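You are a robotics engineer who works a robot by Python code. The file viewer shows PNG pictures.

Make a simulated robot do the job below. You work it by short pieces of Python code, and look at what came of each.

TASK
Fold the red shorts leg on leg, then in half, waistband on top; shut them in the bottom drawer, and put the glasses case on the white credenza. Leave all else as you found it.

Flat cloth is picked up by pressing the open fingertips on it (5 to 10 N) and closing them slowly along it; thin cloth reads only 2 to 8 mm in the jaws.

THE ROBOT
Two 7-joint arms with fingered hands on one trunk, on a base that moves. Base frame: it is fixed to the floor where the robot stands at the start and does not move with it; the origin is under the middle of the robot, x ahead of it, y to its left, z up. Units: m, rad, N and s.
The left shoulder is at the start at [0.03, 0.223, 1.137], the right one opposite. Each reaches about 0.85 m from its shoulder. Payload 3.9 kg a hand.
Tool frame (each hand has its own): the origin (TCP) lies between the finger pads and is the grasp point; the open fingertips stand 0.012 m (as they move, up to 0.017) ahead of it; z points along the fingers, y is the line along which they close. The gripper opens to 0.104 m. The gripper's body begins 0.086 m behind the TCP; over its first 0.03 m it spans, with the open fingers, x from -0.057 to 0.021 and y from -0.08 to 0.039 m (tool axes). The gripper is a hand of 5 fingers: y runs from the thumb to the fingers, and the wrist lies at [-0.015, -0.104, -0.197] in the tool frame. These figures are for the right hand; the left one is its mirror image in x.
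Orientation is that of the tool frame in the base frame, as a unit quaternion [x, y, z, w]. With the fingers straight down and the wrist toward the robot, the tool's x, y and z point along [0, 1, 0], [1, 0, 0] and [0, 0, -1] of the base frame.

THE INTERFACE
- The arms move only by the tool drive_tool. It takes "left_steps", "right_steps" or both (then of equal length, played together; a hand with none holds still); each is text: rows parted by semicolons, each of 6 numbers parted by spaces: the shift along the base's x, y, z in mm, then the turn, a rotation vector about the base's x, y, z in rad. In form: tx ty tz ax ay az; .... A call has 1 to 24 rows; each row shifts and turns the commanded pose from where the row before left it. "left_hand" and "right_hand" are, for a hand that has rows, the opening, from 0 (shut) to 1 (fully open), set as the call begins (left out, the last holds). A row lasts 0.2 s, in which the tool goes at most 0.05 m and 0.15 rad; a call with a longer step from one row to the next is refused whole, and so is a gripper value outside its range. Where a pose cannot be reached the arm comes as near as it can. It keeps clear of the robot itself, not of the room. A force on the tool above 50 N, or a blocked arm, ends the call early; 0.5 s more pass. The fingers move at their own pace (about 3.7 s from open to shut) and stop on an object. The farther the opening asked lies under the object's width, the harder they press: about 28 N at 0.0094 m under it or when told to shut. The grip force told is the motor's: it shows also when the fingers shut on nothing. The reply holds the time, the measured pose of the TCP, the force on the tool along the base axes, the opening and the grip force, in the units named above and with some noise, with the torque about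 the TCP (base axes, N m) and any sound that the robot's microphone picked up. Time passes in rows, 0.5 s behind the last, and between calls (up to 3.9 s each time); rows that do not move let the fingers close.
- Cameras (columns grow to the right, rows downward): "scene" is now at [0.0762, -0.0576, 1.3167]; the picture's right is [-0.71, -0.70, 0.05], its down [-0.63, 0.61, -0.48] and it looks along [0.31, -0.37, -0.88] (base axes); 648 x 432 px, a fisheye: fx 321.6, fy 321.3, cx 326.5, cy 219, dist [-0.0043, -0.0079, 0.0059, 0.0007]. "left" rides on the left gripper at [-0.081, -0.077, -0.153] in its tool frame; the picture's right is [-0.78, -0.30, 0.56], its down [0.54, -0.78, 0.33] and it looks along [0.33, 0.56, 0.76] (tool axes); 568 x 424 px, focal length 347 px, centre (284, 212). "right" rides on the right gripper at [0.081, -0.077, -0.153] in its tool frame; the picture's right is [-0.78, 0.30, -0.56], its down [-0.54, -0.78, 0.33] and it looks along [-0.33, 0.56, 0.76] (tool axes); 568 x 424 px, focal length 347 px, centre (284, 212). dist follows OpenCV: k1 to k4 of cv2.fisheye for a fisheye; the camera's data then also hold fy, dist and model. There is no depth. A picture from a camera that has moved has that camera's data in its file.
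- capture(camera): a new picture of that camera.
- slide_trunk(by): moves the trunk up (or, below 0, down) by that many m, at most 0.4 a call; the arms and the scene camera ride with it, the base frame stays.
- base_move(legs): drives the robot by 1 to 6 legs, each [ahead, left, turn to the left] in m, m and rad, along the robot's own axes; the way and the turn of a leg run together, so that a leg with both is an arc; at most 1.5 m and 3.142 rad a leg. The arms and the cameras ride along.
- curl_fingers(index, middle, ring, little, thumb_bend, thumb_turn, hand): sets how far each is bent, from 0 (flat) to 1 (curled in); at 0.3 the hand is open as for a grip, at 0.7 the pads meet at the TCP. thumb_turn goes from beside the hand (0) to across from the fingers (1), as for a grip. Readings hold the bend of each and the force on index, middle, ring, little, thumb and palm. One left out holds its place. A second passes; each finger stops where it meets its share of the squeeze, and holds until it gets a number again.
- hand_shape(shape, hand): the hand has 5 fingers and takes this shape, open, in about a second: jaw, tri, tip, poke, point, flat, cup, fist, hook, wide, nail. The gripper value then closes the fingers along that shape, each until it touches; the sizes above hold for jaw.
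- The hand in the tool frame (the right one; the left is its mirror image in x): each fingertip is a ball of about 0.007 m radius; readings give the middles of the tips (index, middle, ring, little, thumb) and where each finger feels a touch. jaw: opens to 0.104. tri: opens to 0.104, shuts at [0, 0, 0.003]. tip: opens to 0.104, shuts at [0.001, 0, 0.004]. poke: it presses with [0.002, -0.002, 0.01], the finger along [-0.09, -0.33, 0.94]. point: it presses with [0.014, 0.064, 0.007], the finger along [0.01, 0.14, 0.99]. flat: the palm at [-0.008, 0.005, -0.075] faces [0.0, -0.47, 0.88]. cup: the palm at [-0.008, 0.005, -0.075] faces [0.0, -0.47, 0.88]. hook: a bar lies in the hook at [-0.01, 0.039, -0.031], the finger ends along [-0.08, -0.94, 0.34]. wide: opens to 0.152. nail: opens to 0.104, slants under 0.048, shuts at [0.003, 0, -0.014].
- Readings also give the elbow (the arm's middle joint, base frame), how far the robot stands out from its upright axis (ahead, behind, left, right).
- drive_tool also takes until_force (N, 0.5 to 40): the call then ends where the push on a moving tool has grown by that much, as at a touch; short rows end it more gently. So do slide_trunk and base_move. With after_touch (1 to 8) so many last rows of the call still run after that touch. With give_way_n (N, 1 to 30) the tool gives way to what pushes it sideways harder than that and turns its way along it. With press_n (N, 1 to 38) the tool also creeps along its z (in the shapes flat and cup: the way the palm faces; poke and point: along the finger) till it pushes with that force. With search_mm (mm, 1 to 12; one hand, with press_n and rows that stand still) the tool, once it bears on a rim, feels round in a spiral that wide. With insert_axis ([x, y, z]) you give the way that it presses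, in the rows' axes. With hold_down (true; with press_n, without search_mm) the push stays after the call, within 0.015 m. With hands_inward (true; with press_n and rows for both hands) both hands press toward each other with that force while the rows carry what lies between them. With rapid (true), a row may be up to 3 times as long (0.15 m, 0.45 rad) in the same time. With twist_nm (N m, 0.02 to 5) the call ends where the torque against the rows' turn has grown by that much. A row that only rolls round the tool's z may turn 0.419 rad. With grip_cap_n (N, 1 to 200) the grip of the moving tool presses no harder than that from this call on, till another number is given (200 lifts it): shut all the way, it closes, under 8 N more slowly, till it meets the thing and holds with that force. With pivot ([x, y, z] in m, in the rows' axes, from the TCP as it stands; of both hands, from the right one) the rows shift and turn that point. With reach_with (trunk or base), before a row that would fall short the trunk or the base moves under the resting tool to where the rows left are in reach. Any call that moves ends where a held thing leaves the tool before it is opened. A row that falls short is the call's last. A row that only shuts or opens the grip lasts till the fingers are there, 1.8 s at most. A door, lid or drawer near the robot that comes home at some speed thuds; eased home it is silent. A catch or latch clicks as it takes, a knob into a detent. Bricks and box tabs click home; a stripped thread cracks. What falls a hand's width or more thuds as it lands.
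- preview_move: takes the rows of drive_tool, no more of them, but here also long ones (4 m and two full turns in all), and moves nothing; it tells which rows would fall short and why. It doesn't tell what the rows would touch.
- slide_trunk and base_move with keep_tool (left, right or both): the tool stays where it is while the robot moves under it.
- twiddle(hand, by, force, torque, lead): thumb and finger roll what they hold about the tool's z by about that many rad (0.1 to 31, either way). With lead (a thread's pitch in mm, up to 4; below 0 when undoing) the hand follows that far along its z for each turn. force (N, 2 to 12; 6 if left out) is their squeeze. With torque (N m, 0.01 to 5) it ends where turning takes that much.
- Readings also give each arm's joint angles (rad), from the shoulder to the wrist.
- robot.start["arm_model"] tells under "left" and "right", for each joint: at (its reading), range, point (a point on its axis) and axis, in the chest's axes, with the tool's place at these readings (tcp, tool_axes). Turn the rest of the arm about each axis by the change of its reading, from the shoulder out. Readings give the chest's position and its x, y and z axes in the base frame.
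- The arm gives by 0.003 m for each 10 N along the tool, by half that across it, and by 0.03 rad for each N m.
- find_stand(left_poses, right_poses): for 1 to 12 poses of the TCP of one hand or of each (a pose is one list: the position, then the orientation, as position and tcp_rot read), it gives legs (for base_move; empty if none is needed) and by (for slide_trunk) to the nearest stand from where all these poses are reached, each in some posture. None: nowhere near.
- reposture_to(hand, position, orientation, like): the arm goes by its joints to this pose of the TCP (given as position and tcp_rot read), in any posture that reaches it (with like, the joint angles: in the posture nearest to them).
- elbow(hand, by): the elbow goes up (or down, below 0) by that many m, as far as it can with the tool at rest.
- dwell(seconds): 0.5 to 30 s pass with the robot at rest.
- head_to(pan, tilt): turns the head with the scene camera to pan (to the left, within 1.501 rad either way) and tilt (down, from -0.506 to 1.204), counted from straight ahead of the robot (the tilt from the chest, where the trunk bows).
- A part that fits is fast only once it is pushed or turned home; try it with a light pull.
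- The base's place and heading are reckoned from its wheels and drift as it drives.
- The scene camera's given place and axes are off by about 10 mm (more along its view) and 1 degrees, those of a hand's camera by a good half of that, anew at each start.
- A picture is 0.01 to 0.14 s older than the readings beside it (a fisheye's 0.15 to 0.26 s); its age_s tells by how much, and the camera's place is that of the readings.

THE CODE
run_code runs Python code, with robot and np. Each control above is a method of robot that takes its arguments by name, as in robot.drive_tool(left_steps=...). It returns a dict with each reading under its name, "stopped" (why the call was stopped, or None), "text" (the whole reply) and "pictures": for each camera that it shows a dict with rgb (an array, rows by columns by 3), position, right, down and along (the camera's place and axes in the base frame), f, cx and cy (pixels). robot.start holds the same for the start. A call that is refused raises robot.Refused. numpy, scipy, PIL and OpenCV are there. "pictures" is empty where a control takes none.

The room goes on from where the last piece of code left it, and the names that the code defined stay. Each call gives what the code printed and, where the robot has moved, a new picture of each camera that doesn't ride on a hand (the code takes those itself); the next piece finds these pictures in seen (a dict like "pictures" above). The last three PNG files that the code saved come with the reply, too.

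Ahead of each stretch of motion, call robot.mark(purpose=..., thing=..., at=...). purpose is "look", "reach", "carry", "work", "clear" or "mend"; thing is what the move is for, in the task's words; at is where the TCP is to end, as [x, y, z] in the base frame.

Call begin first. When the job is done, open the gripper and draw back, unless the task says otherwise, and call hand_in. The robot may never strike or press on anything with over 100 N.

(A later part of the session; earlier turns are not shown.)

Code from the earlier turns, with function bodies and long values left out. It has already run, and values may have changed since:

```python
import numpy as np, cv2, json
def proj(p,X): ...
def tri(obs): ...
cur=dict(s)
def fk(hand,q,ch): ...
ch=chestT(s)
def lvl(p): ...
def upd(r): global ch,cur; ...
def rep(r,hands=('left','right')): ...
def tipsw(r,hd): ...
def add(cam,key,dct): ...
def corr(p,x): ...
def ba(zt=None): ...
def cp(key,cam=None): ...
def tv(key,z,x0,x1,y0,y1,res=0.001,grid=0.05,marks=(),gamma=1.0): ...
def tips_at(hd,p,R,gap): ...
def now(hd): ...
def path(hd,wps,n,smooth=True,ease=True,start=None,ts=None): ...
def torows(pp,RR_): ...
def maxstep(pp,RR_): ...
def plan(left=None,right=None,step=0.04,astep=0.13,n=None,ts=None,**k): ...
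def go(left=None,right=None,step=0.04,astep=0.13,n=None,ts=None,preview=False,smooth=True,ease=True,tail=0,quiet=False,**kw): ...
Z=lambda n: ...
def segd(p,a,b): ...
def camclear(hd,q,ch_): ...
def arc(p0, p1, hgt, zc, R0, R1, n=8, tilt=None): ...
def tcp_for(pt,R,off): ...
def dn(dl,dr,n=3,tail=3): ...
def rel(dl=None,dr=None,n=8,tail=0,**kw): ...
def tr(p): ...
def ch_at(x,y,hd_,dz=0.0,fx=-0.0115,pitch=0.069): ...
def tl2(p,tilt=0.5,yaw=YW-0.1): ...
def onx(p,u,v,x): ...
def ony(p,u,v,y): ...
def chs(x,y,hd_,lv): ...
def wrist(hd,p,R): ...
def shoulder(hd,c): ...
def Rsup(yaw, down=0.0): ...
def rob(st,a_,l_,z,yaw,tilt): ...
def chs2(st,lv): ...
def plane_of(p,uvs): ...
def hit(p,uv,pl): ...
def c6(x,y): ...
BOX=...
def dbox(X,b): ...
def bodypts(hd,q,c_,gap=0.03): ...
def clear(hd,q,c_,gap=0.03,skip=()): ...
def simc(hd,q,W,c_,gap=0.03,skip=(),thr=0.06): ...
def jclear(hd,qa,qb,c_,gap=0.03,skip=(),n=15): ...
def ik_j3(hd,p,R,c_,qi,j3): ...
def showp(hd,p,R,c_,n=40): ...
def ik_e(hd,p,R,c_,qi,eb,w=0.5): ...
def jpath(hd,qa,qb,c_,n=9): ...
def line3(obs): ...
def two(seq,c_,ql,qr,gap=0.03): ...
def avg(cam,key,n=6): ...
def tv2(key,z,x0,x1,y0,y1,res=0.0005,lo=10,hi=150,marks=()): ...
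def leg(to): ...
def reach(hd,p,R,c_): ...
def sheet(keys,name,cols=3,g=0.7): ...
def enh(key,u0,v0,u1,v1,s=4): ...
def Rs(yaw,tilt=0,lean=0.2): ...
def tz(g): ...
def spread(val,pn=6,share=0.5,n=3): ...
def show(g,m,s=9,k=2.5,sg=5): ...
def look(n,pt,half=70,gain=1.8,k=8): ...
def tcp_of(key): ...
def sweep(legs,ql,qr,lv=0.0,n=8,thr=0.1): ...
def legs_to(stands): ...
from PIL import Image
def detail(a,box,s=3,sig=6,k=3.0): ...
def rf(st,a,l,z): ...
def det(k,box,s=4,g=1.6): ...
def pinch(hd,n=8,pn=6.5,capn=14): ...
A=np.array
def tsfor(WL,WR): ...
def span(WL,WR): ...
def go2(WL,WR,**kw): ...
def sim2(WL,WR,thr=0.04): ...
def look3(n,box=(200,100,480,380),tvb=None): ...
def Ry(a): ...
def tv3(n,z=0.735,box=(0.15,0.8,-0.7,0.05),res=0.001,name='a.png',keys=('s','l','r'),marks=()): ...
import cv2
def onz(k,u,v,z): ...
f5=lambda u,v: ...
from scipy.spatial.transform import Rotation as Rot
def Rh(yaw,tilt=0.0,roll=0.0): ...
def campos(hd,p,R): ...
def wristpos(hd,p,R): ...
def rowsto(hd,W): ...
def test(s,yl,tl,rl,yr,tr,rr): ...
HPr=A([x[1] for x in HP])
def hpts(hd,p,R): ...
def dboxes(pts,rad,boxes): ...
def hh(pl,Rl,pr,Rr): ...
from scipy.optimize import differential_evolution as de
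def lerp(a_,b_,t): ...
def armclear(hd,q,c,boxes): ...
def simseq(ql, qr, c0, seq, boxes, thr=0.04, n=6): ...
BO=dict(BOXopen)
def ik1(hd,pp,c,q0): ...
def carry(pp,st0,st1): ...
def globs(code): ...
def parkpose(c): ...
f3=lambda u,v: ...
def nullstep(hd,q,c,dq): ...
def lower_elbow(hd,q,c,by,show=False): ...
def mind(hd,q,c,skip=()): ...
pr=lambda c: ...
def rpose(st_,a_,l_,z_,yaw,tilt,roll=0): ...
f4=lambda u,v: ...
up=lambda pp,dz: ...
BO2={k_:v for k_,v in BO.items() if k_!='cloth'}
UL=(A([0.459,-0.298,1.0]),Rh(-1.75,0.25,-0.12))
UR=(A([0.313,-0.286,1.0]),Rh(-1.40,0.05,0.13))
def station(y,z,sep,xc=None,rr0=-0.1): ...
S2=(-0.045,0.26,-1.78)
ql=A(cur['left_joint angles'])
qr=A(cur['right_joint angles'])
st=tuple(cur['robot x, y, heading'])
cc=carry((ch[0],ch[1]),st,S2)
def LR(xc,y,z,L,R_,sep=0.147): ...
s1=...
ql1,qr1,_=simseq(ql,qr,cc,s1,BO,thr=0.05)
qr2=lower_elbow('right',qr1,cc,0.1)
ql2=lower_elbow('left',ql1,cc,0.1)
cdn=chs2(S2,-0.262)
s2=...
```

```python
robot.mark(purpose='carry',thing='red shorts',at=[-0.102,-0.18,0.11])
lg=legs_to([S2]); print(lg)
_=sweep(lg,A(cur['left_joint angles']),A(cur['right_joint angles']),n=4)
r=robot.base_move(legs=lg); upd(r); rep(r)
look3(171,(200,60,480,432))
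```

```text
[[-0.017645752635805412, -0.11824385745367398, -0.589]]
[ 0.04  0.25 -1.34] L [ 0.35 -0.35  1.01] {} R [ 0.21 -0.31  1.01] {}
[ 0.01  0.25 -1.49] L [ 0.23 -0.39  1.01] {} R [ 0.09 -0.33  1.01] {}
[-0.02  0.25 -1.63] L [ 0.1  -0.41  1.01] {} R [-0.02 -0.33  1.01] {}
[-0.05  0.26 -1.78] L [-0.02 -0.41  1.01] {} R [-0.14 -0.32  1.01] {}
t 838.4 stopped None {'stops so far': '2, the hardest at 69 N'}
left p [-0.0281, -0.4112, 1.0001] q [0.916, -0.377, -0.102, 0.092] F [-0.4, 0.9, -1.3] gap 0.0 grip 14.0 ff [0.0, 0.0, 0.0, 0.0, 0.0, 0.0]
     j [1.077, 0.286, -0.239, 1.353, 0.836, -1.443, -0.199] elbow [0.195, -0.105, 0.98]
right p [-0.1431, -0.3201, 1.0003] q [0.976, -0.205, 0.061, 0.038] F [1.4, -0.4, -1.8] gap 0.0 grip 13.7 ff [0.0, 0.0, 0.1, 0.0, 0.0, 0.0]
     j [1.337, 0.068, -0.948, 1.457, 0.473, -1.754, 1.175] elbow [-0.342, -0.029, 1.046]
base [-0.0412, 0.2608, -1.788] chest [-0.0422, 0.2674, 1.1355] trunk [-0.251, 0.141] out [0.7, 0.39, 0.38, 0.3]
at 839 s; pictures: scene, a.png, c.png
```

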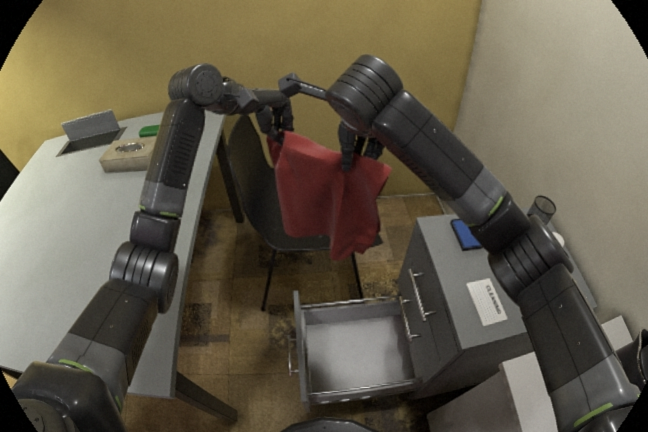

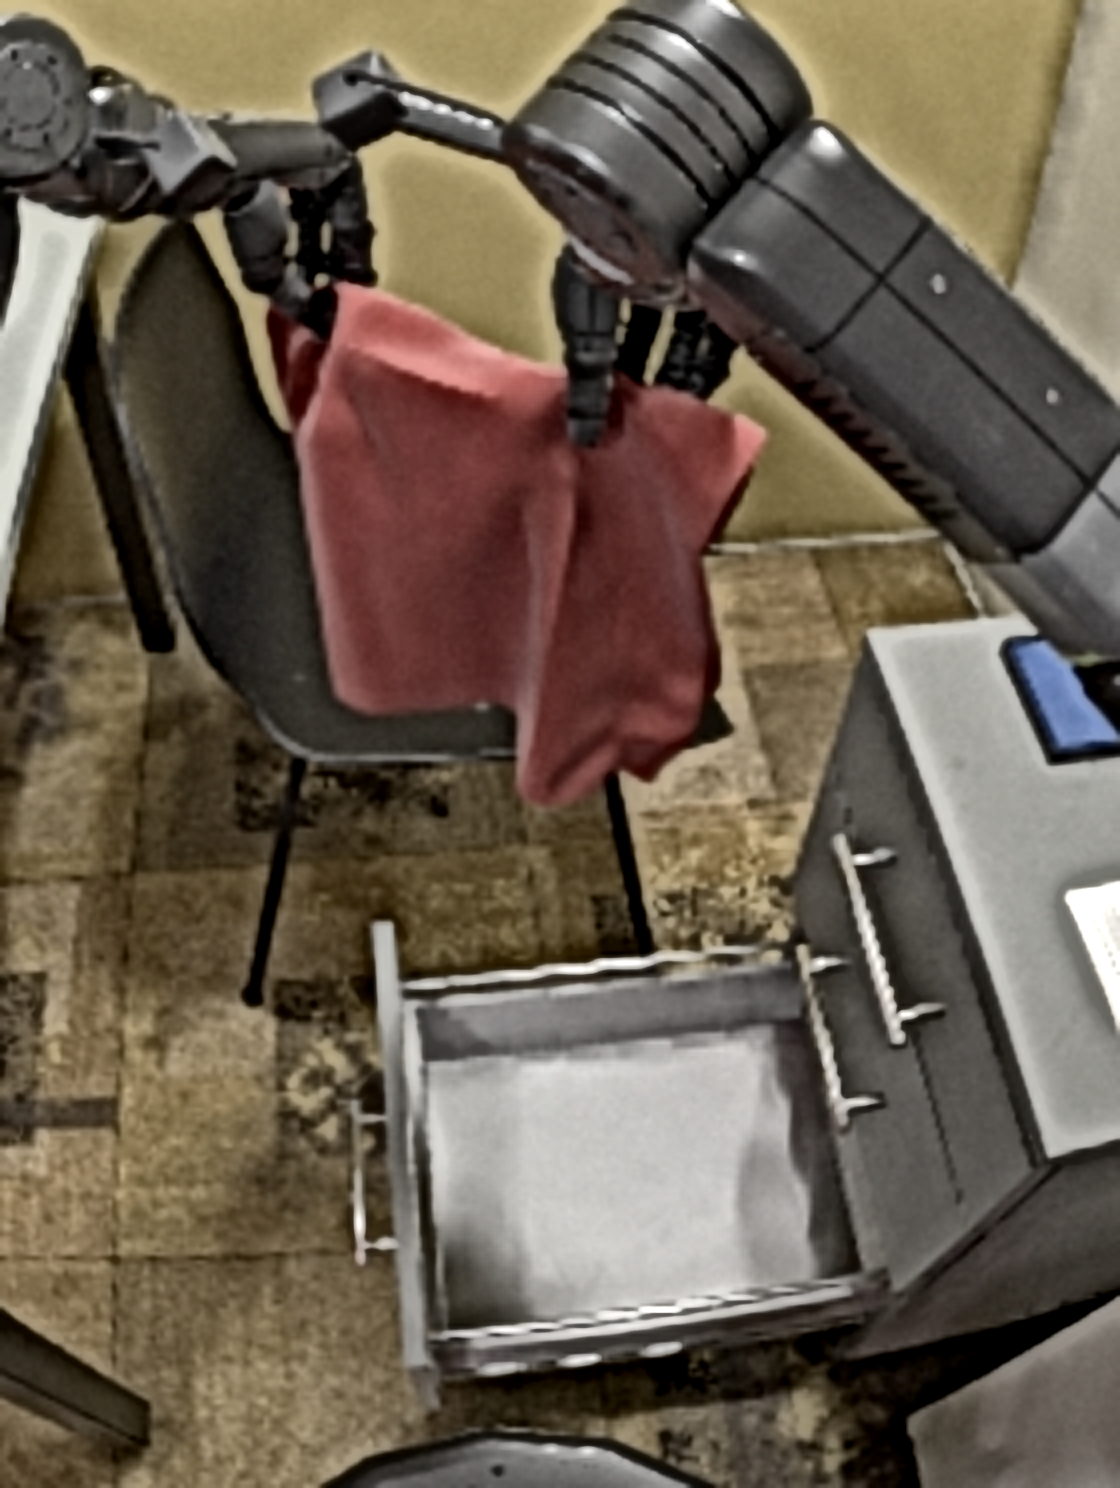

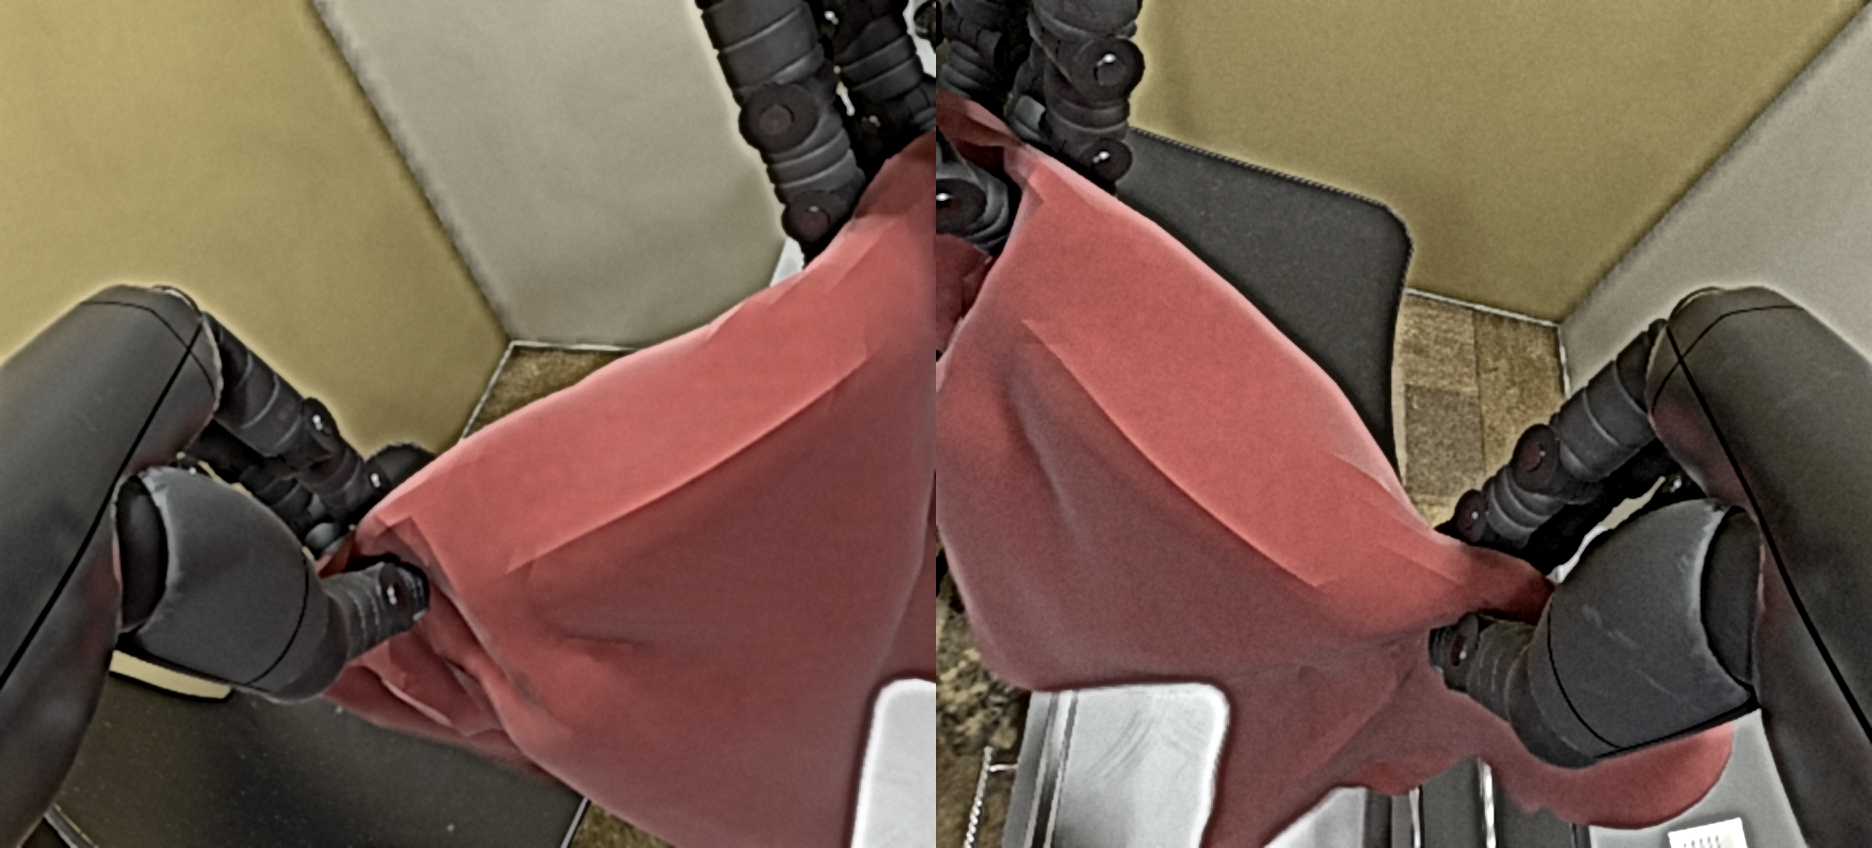

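```python
f4=lambda u,v:(200+u/4,60+v/4)
print('front top far',onz('s171',*f4(384,923),0.30),'near',onz('s171',*f4(415,1365),0.30))
print('floor',onz('s171',*f4(428,1063),0.072),onz('s171',*f4(800,1022),0.072))
print('rails',onz('s171',*f4(405,985),0.244),onz('s171',*f4(780,948),0.244),onz('s171',*f4(435,1338),0.244),onz('s171',*f4(850,1278),0.244))
print('h2',onz('s171',*f4(802,948),0.402),onz('s171',*f4(844,1128),0.402),'h1',onz('s171',*f4(840,837),0.57),onz('s171',*f4(898,1042),0.57))
print('cab',onz('s171',*f4(867,630),0.657),onz('s171',*f4(1047,1160),0.657))
ql1,qr1,_=simseq(A(cur['left_joint angles']),A(cur['right_joint angles']),ch,s1,BO,thr=0.07)
```

```text
front top far [ 0.0022 -0.465   0.3   ] near [ 0.0022 -0.0479  0.3   ]
floor [-0.0227 -0.418   0.072 ] [-0.4298 -0.4168  0.072 ]
rails [-0.0112 -0.4266  0.244 ] [-0.3778 -0.4241  0.244 ] [-0.0132 -0.0808  0.244 ] [-0.3719 -0.0849  0.244 ]
h2 [-0.3508 -0.3404  0.402 ] [-0.3487 -0.1747  0.402 ] h1 [-0.3491 -0.3421  0.57  ] [-0.3483 -0.1731  0.57  ]
cab [-0.3874 -0.4662  0.657 ] [-0.3873 -0.0451  0.657 ]
   l [-0.07  -0.385  0.86 ] [ 0.81  0.19 -0.34  1.43  0.5  -1.27  0.08] mrg 0.59 err 0.000 elb [ 0.17 -0.06  0.91]
   r [-0.205 -0.328  0.86 ] [ 1.09  0.34 -1.06  1.54  0.45 -1.25  0.89] mrg 0.74 err 0.000 elb [-0.41  0.03  0.98]
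      hh 0.013 {}
   l [-0.092 -0.35   0.6  ] [ 0.56 -0.04 -0.35  0.93 -0.08 -0.69  0.53] mrg 0.37 err 0.000 elb [0.11 0.02 0.85]
   r [-0.238 -0.35   0.6  ] [ 0.95  0.15 -1.38  0.66  0.66 -0.28  0.37] mrg 0.56 err 0.000 elb [-0.35  0.03  0.93]
      hh 0.010 {}
at 839 s; pictures: none, as the robot has not moved
```

```python
WL=[x[1] for x in s1]; WR=[x[2] for x in s1]
r=go2(WL,WR,step=0.025)
look3(172,(220,150,480,400))
```

```text
span 0.146 0.147 0.147
t 848.6 stopped None {"left joints allow a turn about the tool's z of": [0.524, -1.047], "right joints allow a turn about the tool's z of": [0.0, 0.0], 'stops so far': '2, the hardest at 69 N'}
left p [-0.0921, -0.3489, 0.5999] q [0.993, -0.079, -0.076, 0.035] F [-0.4, 0.0, -1.3] gap 0.0 grip 13.5 ff [0.0, 0.0, 0.1, 0.1, 0.0, 0.1]
     j [0.599, 0.054, -0.548, 0.944, -0.002, -0.696, 0.682] elbow [0.136, 0.007, 0.858]
right p [-0.2376, -0.3499, 0.5986] q [0.985, 0.143, -0.029, 0.094] F [1.8, 0.5, -1.6] gap 0.0 grip 13.3 ff [0.0, 0.0, 0.1, 0.0, 0.0, 0.1]
     j [0.944, 0.143, -1.358, 0.651, 0.663, -0.284, 0.353] elbow [-0.349, 0.038, 0.926]
base [-0.0413, 0.2608, -1.788] chest [-0.0428, 0.268, 1.1351] trunk [-0.251, 0.141] out [0.68, 0.39, 0.3, 0.32]
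at 849 s; pictures: scene, a.png, c.png
```

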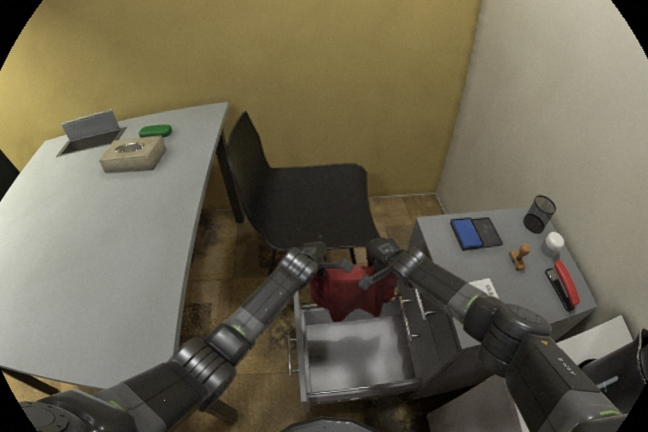

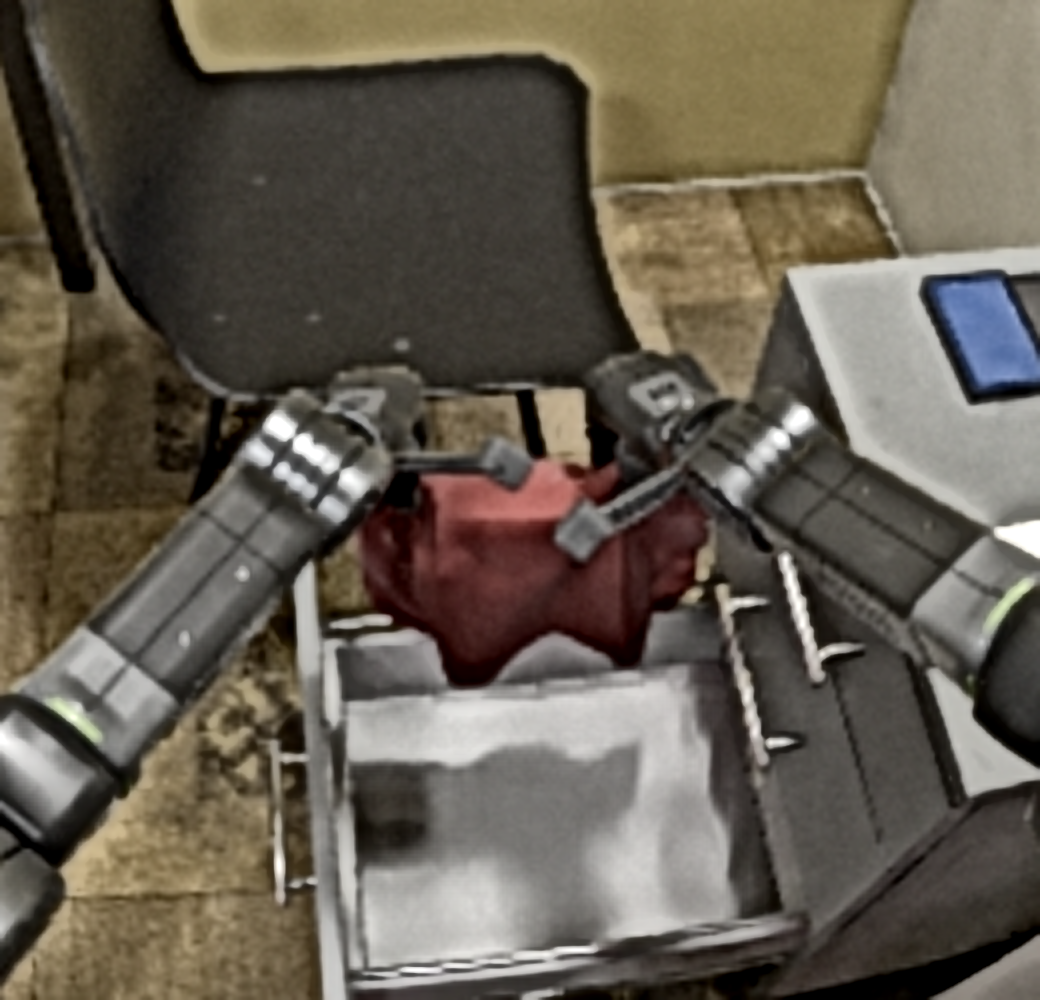

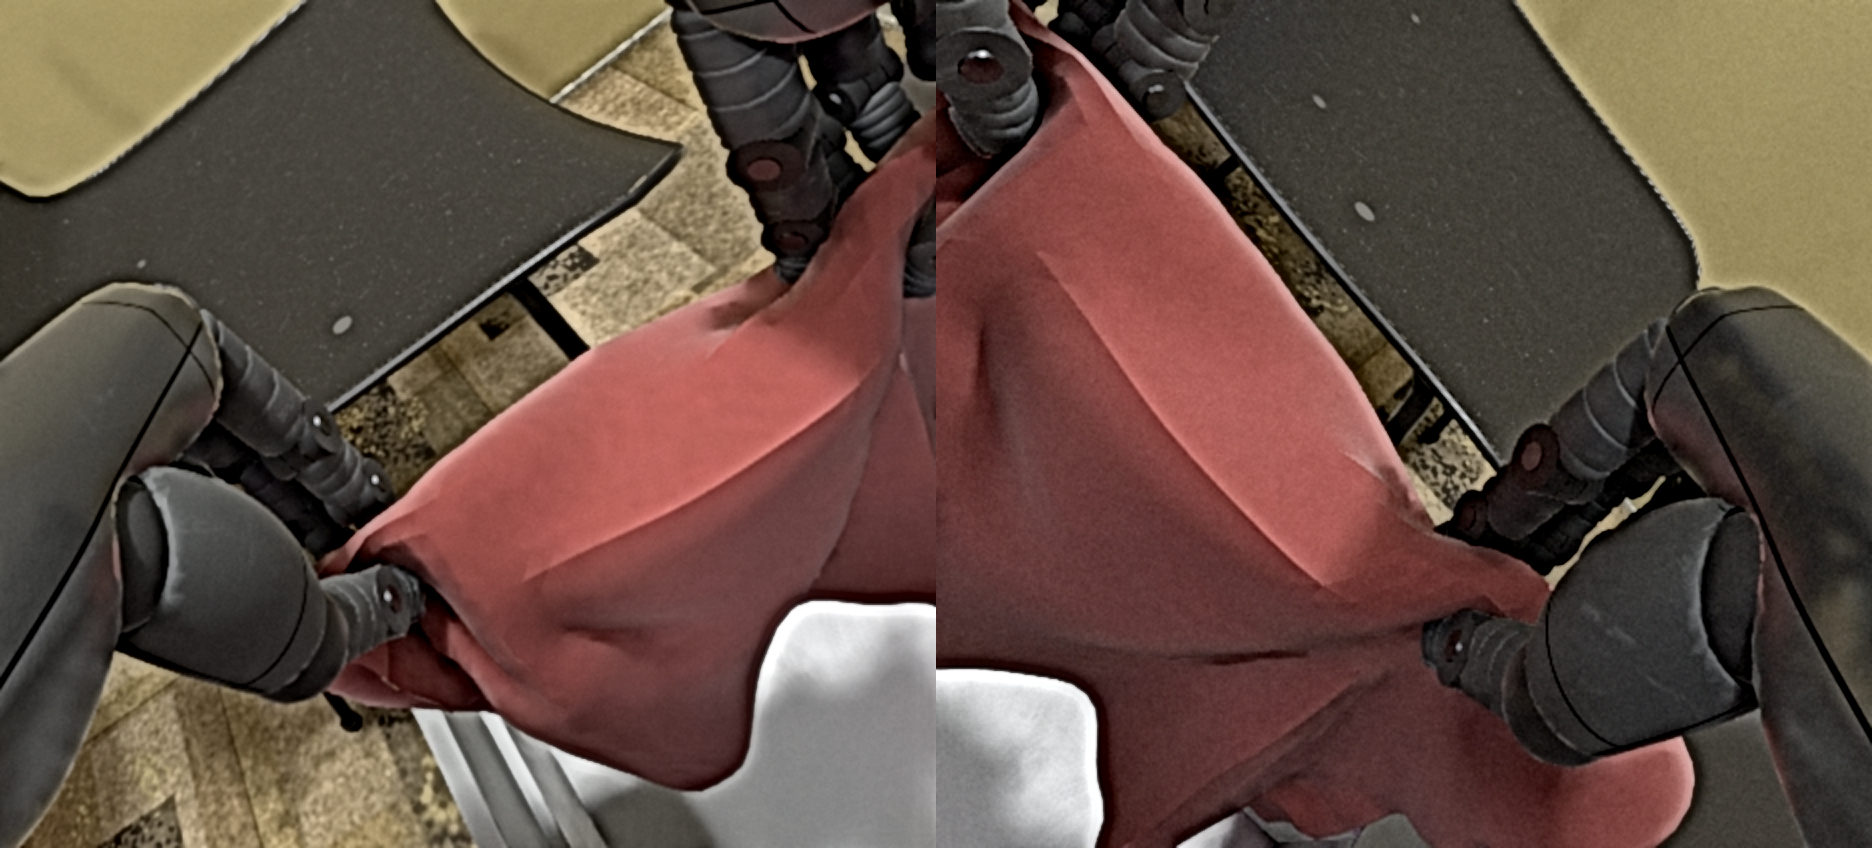

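```python
r=robot.elbow(hand='right',by=-0.05); upd(r); rep(r,('right',))
r=robot.elbow(hand='left',by=-0.012); upd(r); rep(r,('left',))
if r['left_elbow'][0]<0.125 and r['right_elbow'][0]>-0.31:
    r=robot.slide_trunk(by=-0.11); upd(r); rep(r)
```

```text
t 851.3 stopped None {'stops so far': '2, the hardest at 69 N'}
right p [-0.2382, -0.3496, 0.599] q [0.984, 0.145, -0.032, 0.096] F [2.2, 0.2, -1.4] gap 0.0 grip 14.0 ff [0.0, 0.1, 0.1, 0.1, 0.0, 0.1]
     j [0.71, -0.059, -0.347, 0.649, 0.407, -0.463, -0.442] elbow [-0.287, 0.069, 0.883]
base [-0.0413, 0.2608, -1.788] chest [-0.0423, 0.2685, 1.1361] trunk [-0.251, 0.141] out [0.68, 0.39, 0.3, 0.28]
t 852.3 stopped None {'stops so far': '2, the hardest at 69 N'}
left p [-0.0927, -0.3496, 0.5998] q [0.993, -0.079, -0.077, 0.034] F [-0.3, 0.3, -1.5] gap 0.0 grip 14.4 ff [0.0, 0.0, 0.0, 0.0, 0.0, 0.0]
     j [0.548, -0.082, -0.244, 0.934, -0.103, -0.682, 0.431] elbow [0.101, 0.028, 0.852]
base [-0.0413, 0.2608, -1.788] chest [-0.0428, 0.2684, 1.1353] trunk [-0.251, 0.141] out [0.68, 0.39, 0.28, 0.28]
t 854.3 stopped None {'stops so far': '2, the hardest at 69 N'}
left p [-0.0928, -0.3492, 0.4909] q [0.993, -0.079, -0.076, 0.035] F [-0.5, 0.4, -1.6] gap 0.0 grip 13.8 ff [0.1, 0.1, 0.1, 0.1, 0.0, 0.0]
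     j [0.522, -0.138, -0.143, 1.216, -0.154, -0.794, 0.314] elbow [0.087, 0.041, 0.707]
right p [-0.2385, -0.3495, 0.4906] q [0.984, 0.147, -0.031, 0.096] F [1.6, 0.2, -1.7] gap 0.0 grip 14.2 ff [0.1, 0.0, 0.0, 0.0, 0.0, 0.0]
     j [0.672, 0.003, -0.377, 1.028, 0.291, -0.623, -0.293] elbow [-0.305, 0.081, 0.724]
base [-0.0413, 0.2608, -1.788] chest [-0.0519, 0.2264, 1.0193] trunk [-0.141, 0.251] out [0.68, 0.44, 0.28, 0.28]
at 854 s; pictures: scene
```

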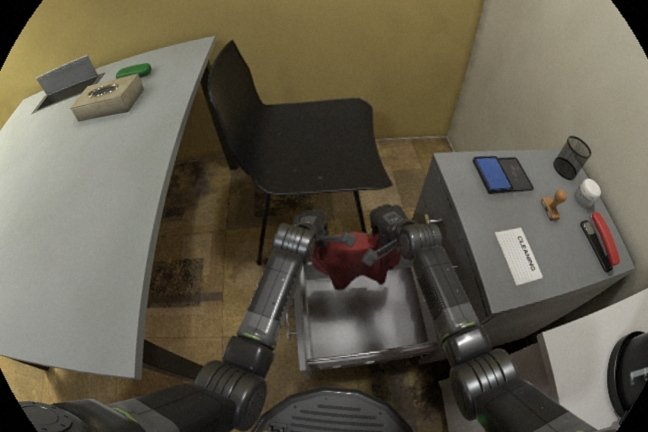

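```python
L_,R_=LR(-0.168,-0.325,0.488,(-1.72,0.08,-0.15),(-1.3,0.17,-0.1),sep=0.157)
_=simseq(A(cur['left_joint angles']),A(cur['right_joint angles']),ch,[(None,L_,R_)],BO,thr=0.05)
r=go(left=[L_],right=[R_],step=0.008)
r=robot.slide_trunk(by=-0.075); upd(r); rep(r)
for hd in('left','right'): print({k_:round(float(v),3) for k_,v in armclear(hd,A(cur[hd+'_joint angles']),ch,BO).items() if v<0.06})
look3(173,(220,130,500,400))
```

```text
l [-0.09  -0.325  0.488] [ 0.44 -0.15 -0.15  1.31 -0.18 -0.81  0.32] mrg 0.26 err 0.000 elb [0.09 0.06 0.7 ]
   r [-0.246 -0.325  0.488] [ 0.58  0.02 -0.35  1.15  0.22 -0.67 -0.24] mrg 0.42 err 0.000 elb [-0.3   0.11  0.71]
      hh 0.011 {'rh:h1': 0.046}
t 856.9 stopped None {"left joints allow a turn about the tool's z of": [1.745, -0.175], "right joints allow a turn about the tool's z of": [0.349, -1.222], 'stops so far': '2, the hardest at 69 N'}
left p [-0.0904, -0.3246, 0.4867] q [0.994, -0.074, -0.078, 0.035] F [-4.4, 0.1, -1.5] gap 0.0 grip 14.0 ff [0.0, 0.0, 0.1, 0.1, 0.1, 0.0]
     j [0.461, -0.058, -0.276, 1.306, -0.15, -0.822, 0.461] elbow [0.114, 0.055, 0.698]
right p [-0.2442, -0.3255, 0.4881] q [0.987, 0.128, -0.037, 0.092] F [5.6, 0.2, -1.8] gap 0.0 grip 14.0 ff [0.1, 0.1, 0.0, 0.1, 0.0, 0.0]
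     j [0.604, 0.065, -0.443, 1.154, 0.213, -0.653, -0.131] elbow [-0.319, 0.105, 0.714]
base [-0.0413, 0.2608, -1.788] chest [-0.0519, 0.2263, 1.0194] trunk [-0.141, 0.251] out [0.66, 0.44, 0.28, 0.3]
t 858.5 stopped None {'stops so far': '2, the hardest at 69 N'}
left p [-0.0905, -0.3244, 0.4136] q [0.993, -0.075, -0.08, 0.034] F [-4.3, 0.1, -2.0] gap 0.0 grip 13.8 ff [0.0, 0.0, 0.1, 0.1, 0.1, 0.0]
     j [0.463, -0.143, -0.175, 1.529, -0.18, -0.901, 0.311] elbow [0.09, 0.067, 0.597]
right p [-0.2442, -0.3247, 0.4138] q [0.987, 0.127, -0.037, 0.091] F [5.3, 0.5, -1.6] gap 0.0 grip 14.1 ff [0.0, 0.1, 0.0, 0.0, 0.1, 0.0]
     j [0.623, 0.094, -0.431, 1.401, 0.154, -0.77, -0.087] elbow [-0.329, 0.107, 0.606]
base [-0.0413, 0.2608, -1.788] chest [-0.0607, 0.1861, 0.9317] trunk [-0.066, 0.326] out [0.66, 0.45, 0.28, 0.31]
{}
{'cab': 0.038, 'h1': 0.027}
at 859 s; pictures: scene, a.png, c.png
```

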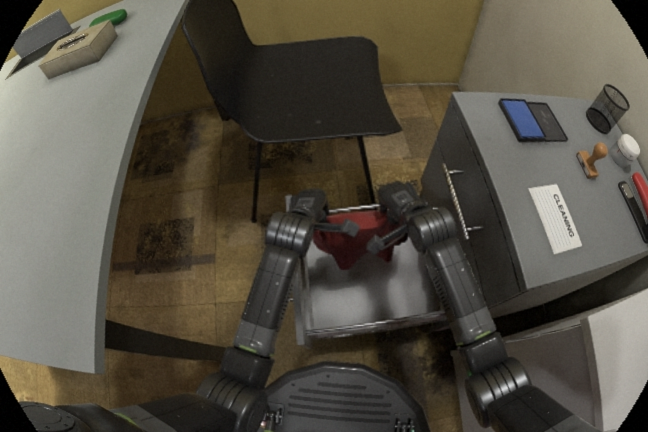

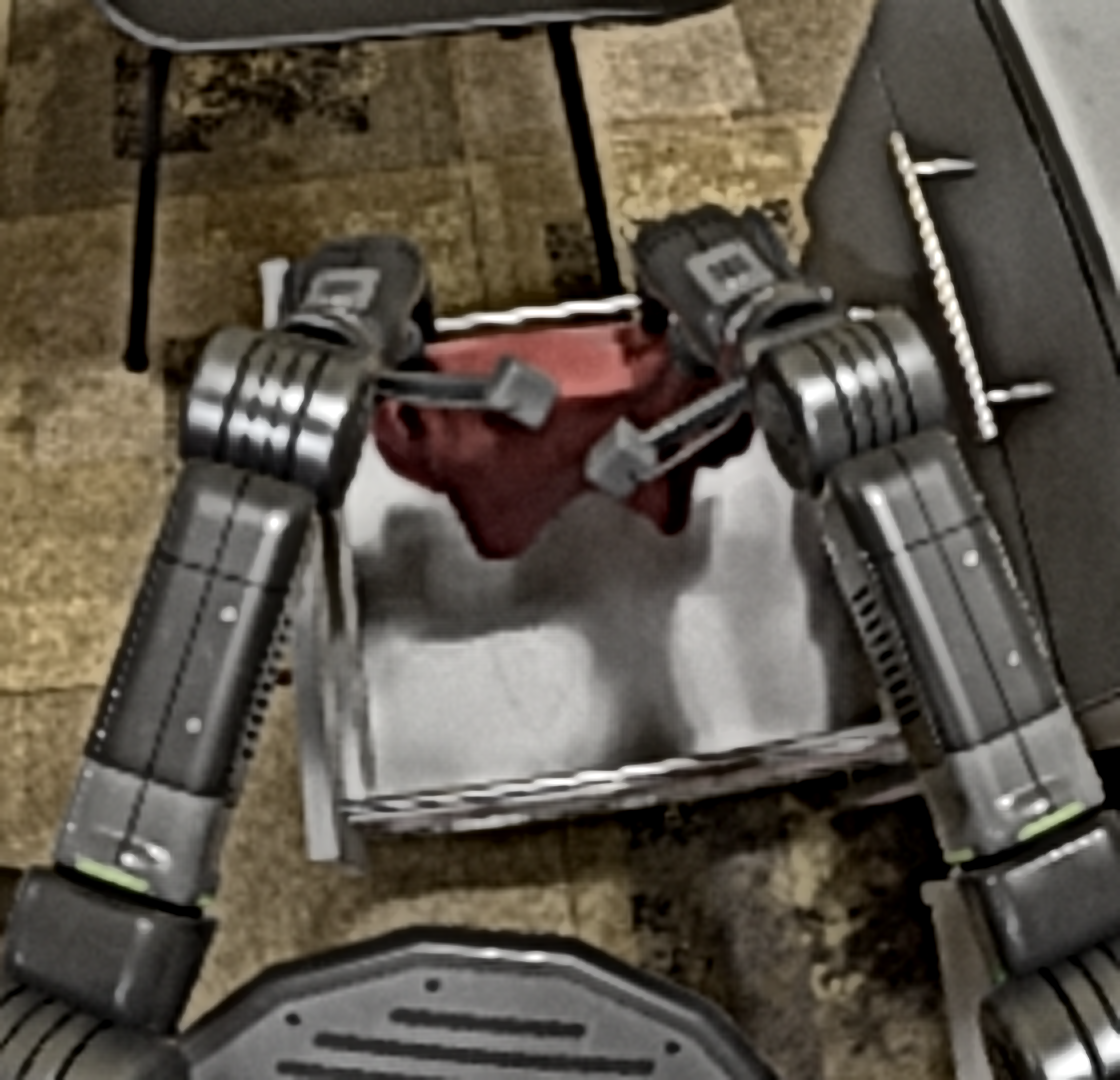

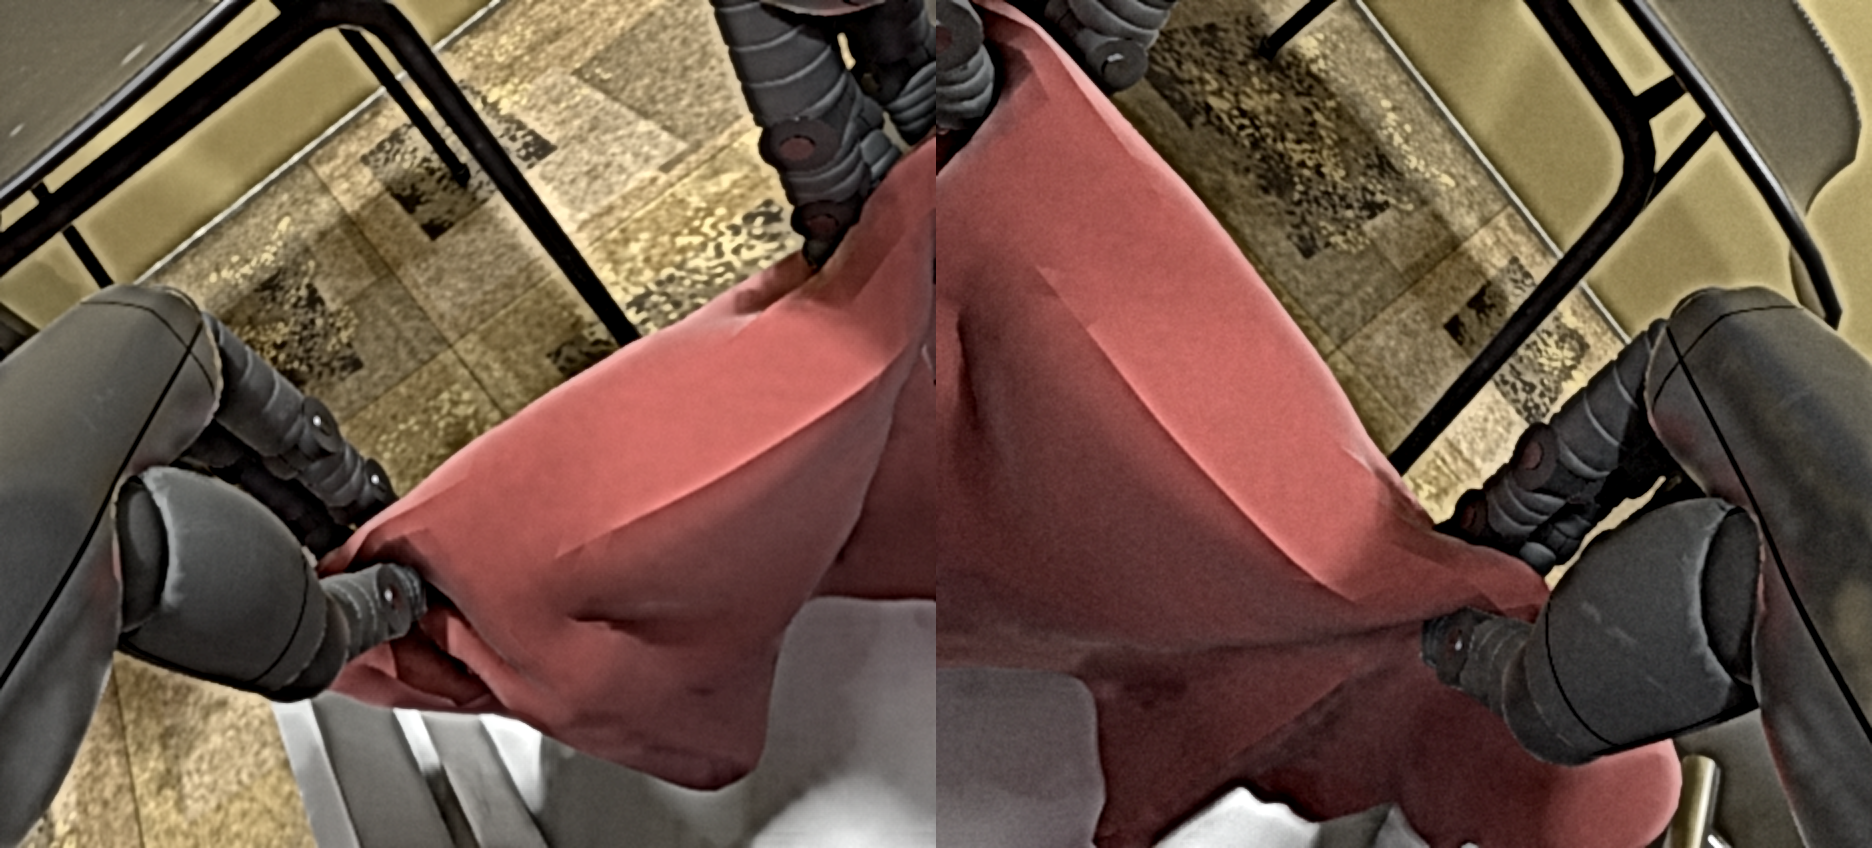

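```python
im=det('s173',(220,130,500,400),4,1.2).copy()
def mk(X,col,rad=None):
    u,v=proj(cp('s173'),A(X)).ravel(); d=np.linalg.norm(A(X)-cp('s173')['position'])
    cv2.circle(im,(int((u-220)*4),int((v-130)*4)),4 if rad is None else int(rad/d*321*4),col,1 if rad else -1)
for hd in('left','right'):
    pp=now(hd)
    for X,rr_ in zip(hpts(hd,*pp),HPr): mk(X,(0,255,0),rr_)
    for x in bodypts(hd,A(cur[hd+'_joint angles']),ch,0):
        if x[0]=='fore': mk(x[1],(255,255,0),x[2])
    print(wristpos(hd,*pp))
for X in [(-0.346,-0.17,0.57),(-0.346,-0.34,0.57),(-0.011,-0.046,0.3),(-0.011,-0.466,0.3)]: mk(X,(255,0,0))
Image.fromarray(im).save('a.png')
```

```text
[-0.0286 -0.2132  0.597 ]
[-0.2756 -0.1922  0.5907]
at 859 s; pictures: a.png
```

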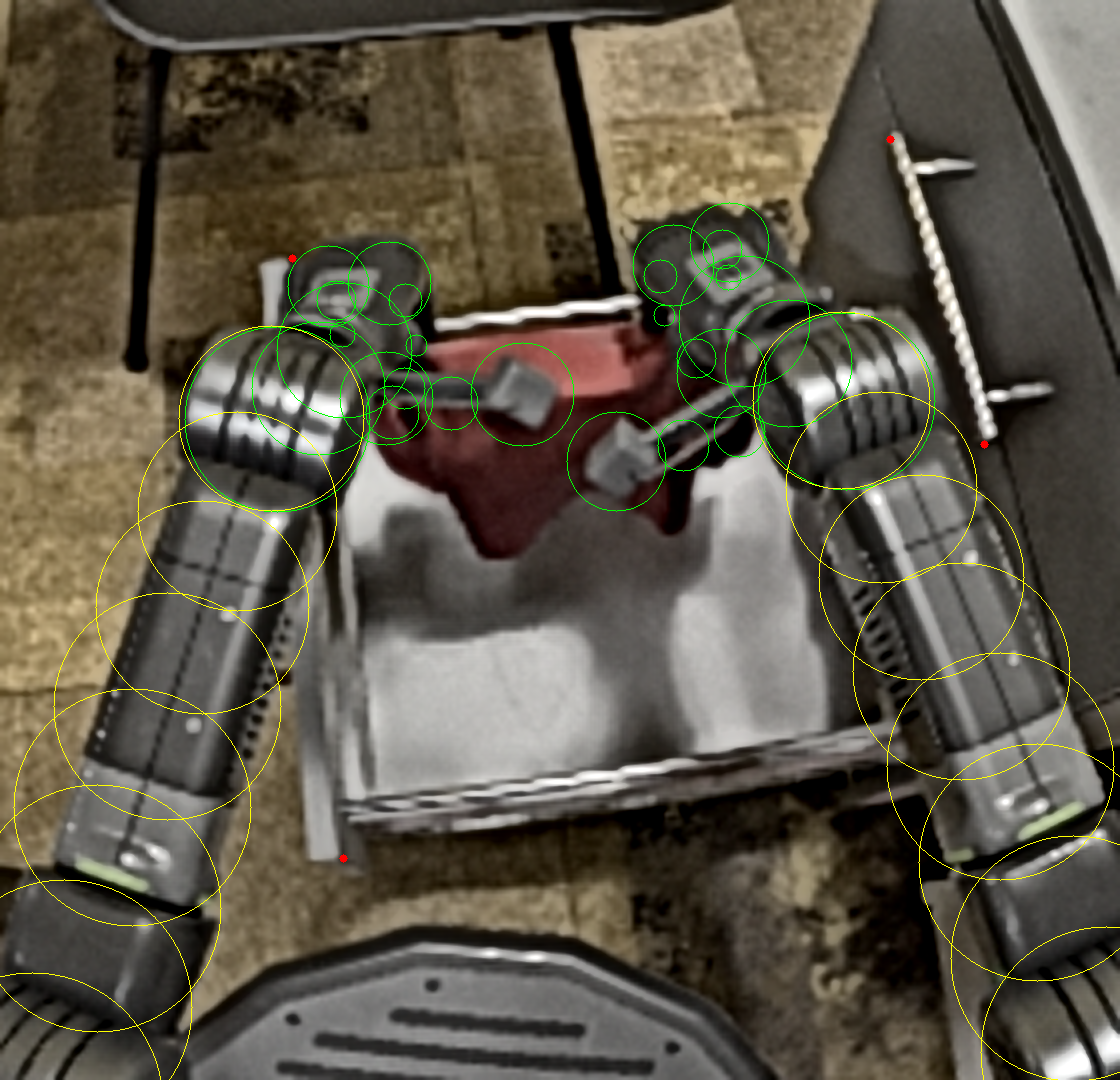

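```python
print(tri([(cp('s173'),344.25,269.25),(cp('l173'),457.5,395)]))
L_=(A([-0.091,-0.325,0.4136]),Rh(-1.72,0.07,-0.15)); R_=(A([-0.240,-0.325,0.4136]),Rh(-1.34,0.19,-0.09))
print(hh(*L_,*R_))
r=go(left=[L_],right=[R_],step=0.004)
r=robot.slide_trunk(by=-0.066); upd(r); rep(r)
for hd in('left','right'): print({k_:round(float(v),3) for k_,v in armclear(hd,A(cur[hd+'_joint angles']),ch,BO).items() if v<0.06})
look3(174,(200,60,520,340))
```

```text
(array([-0.1289, -0.2534,  0.2168]), [0.0031, 0.0031])
0.007298696603100459
t 861.6 stopped None {"left joints allow a turn about the tool's z of": [2.443, -0.175], "right joints allow a turn about the tool's z of": [0.524, -1.92], 'stops so far': '2, the hardest at 69 N'}
left p [-0.0898, -0.3256, 0.412] q [0.994, -0.075, -0.075, 0.029] F [-1.5, 0.2, -1.5] gap 0.0 grip 13.6 ff [0.1, 0.0, 0.0, 0.0, 0.1, 0.0]
     j [0.48, -0.098, -0.225, 1.524, -0.173, -0.925, 0.374] elbow [0.103, 0.059, 0.595]
right p [-0.2415, -0.3254, 0.412] q [0.988, 0.114, -0.035, 0.097] F [2.8, 0.0, -1.6] gap 0.0 grip 13.8 ff [0.1, 0.0, 0.1, 0.0, 0.0, 0.0]
     j [0.625, 0.11, -0.468, 1.403, 0.113, -0.749, 0.003] elbow [-0.3331, 0.108, 0.605]
base [-0.0413, 0.2608, -1.788] chest [-0.0609, 0.1852, 0.9309] trunk [-0.066, 0.326] out [0.66, 0.45, 0.28, 0.32]
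t 863.0 stopped None {'stops so far': '2, the hardest at 69 N'}
left p [-0.0899, -0.3256, 0.3479] q [0.994, -0.078, -0.076, 0.028] F [-2.2, 0.1, -2.1] gap 0.0 grip 14.3 ff [0.0, 0.1, 0.1, 0.0, 0.1, 0.0]
     j [0.511, -0.175, -0.175, 1.737, -0.201, -1.012, 0.253] elbow [0.08, 0.067, 0.503]
right p [-0.2421, -0.3257, 0.348] q [0.988, 0.113, -0.034, 0.1] F [3.2, 0.7, -1.7] gap 0.0 grip 13.8 ff [0.0, 0.0, 0.0, 0.1, 0.0, 0.0]
     j [0.66, 0.103, -0.419, 1.635, 0.068, -0.866, -0.023] elbow [-0.332, 0.109, 0.504]
base [-0.0413, 0.2608, -1.788] chest [-0.0699, 0.144, 0.8452] trunk [0.0, 0.391] out [0.66, 0.47, 0.29, 0.31]
{}
{'cab': 0.039, 'h1': 0.039, 'cred': 0.06}
at 864 s; pictures: scene, a.png, c.png
```

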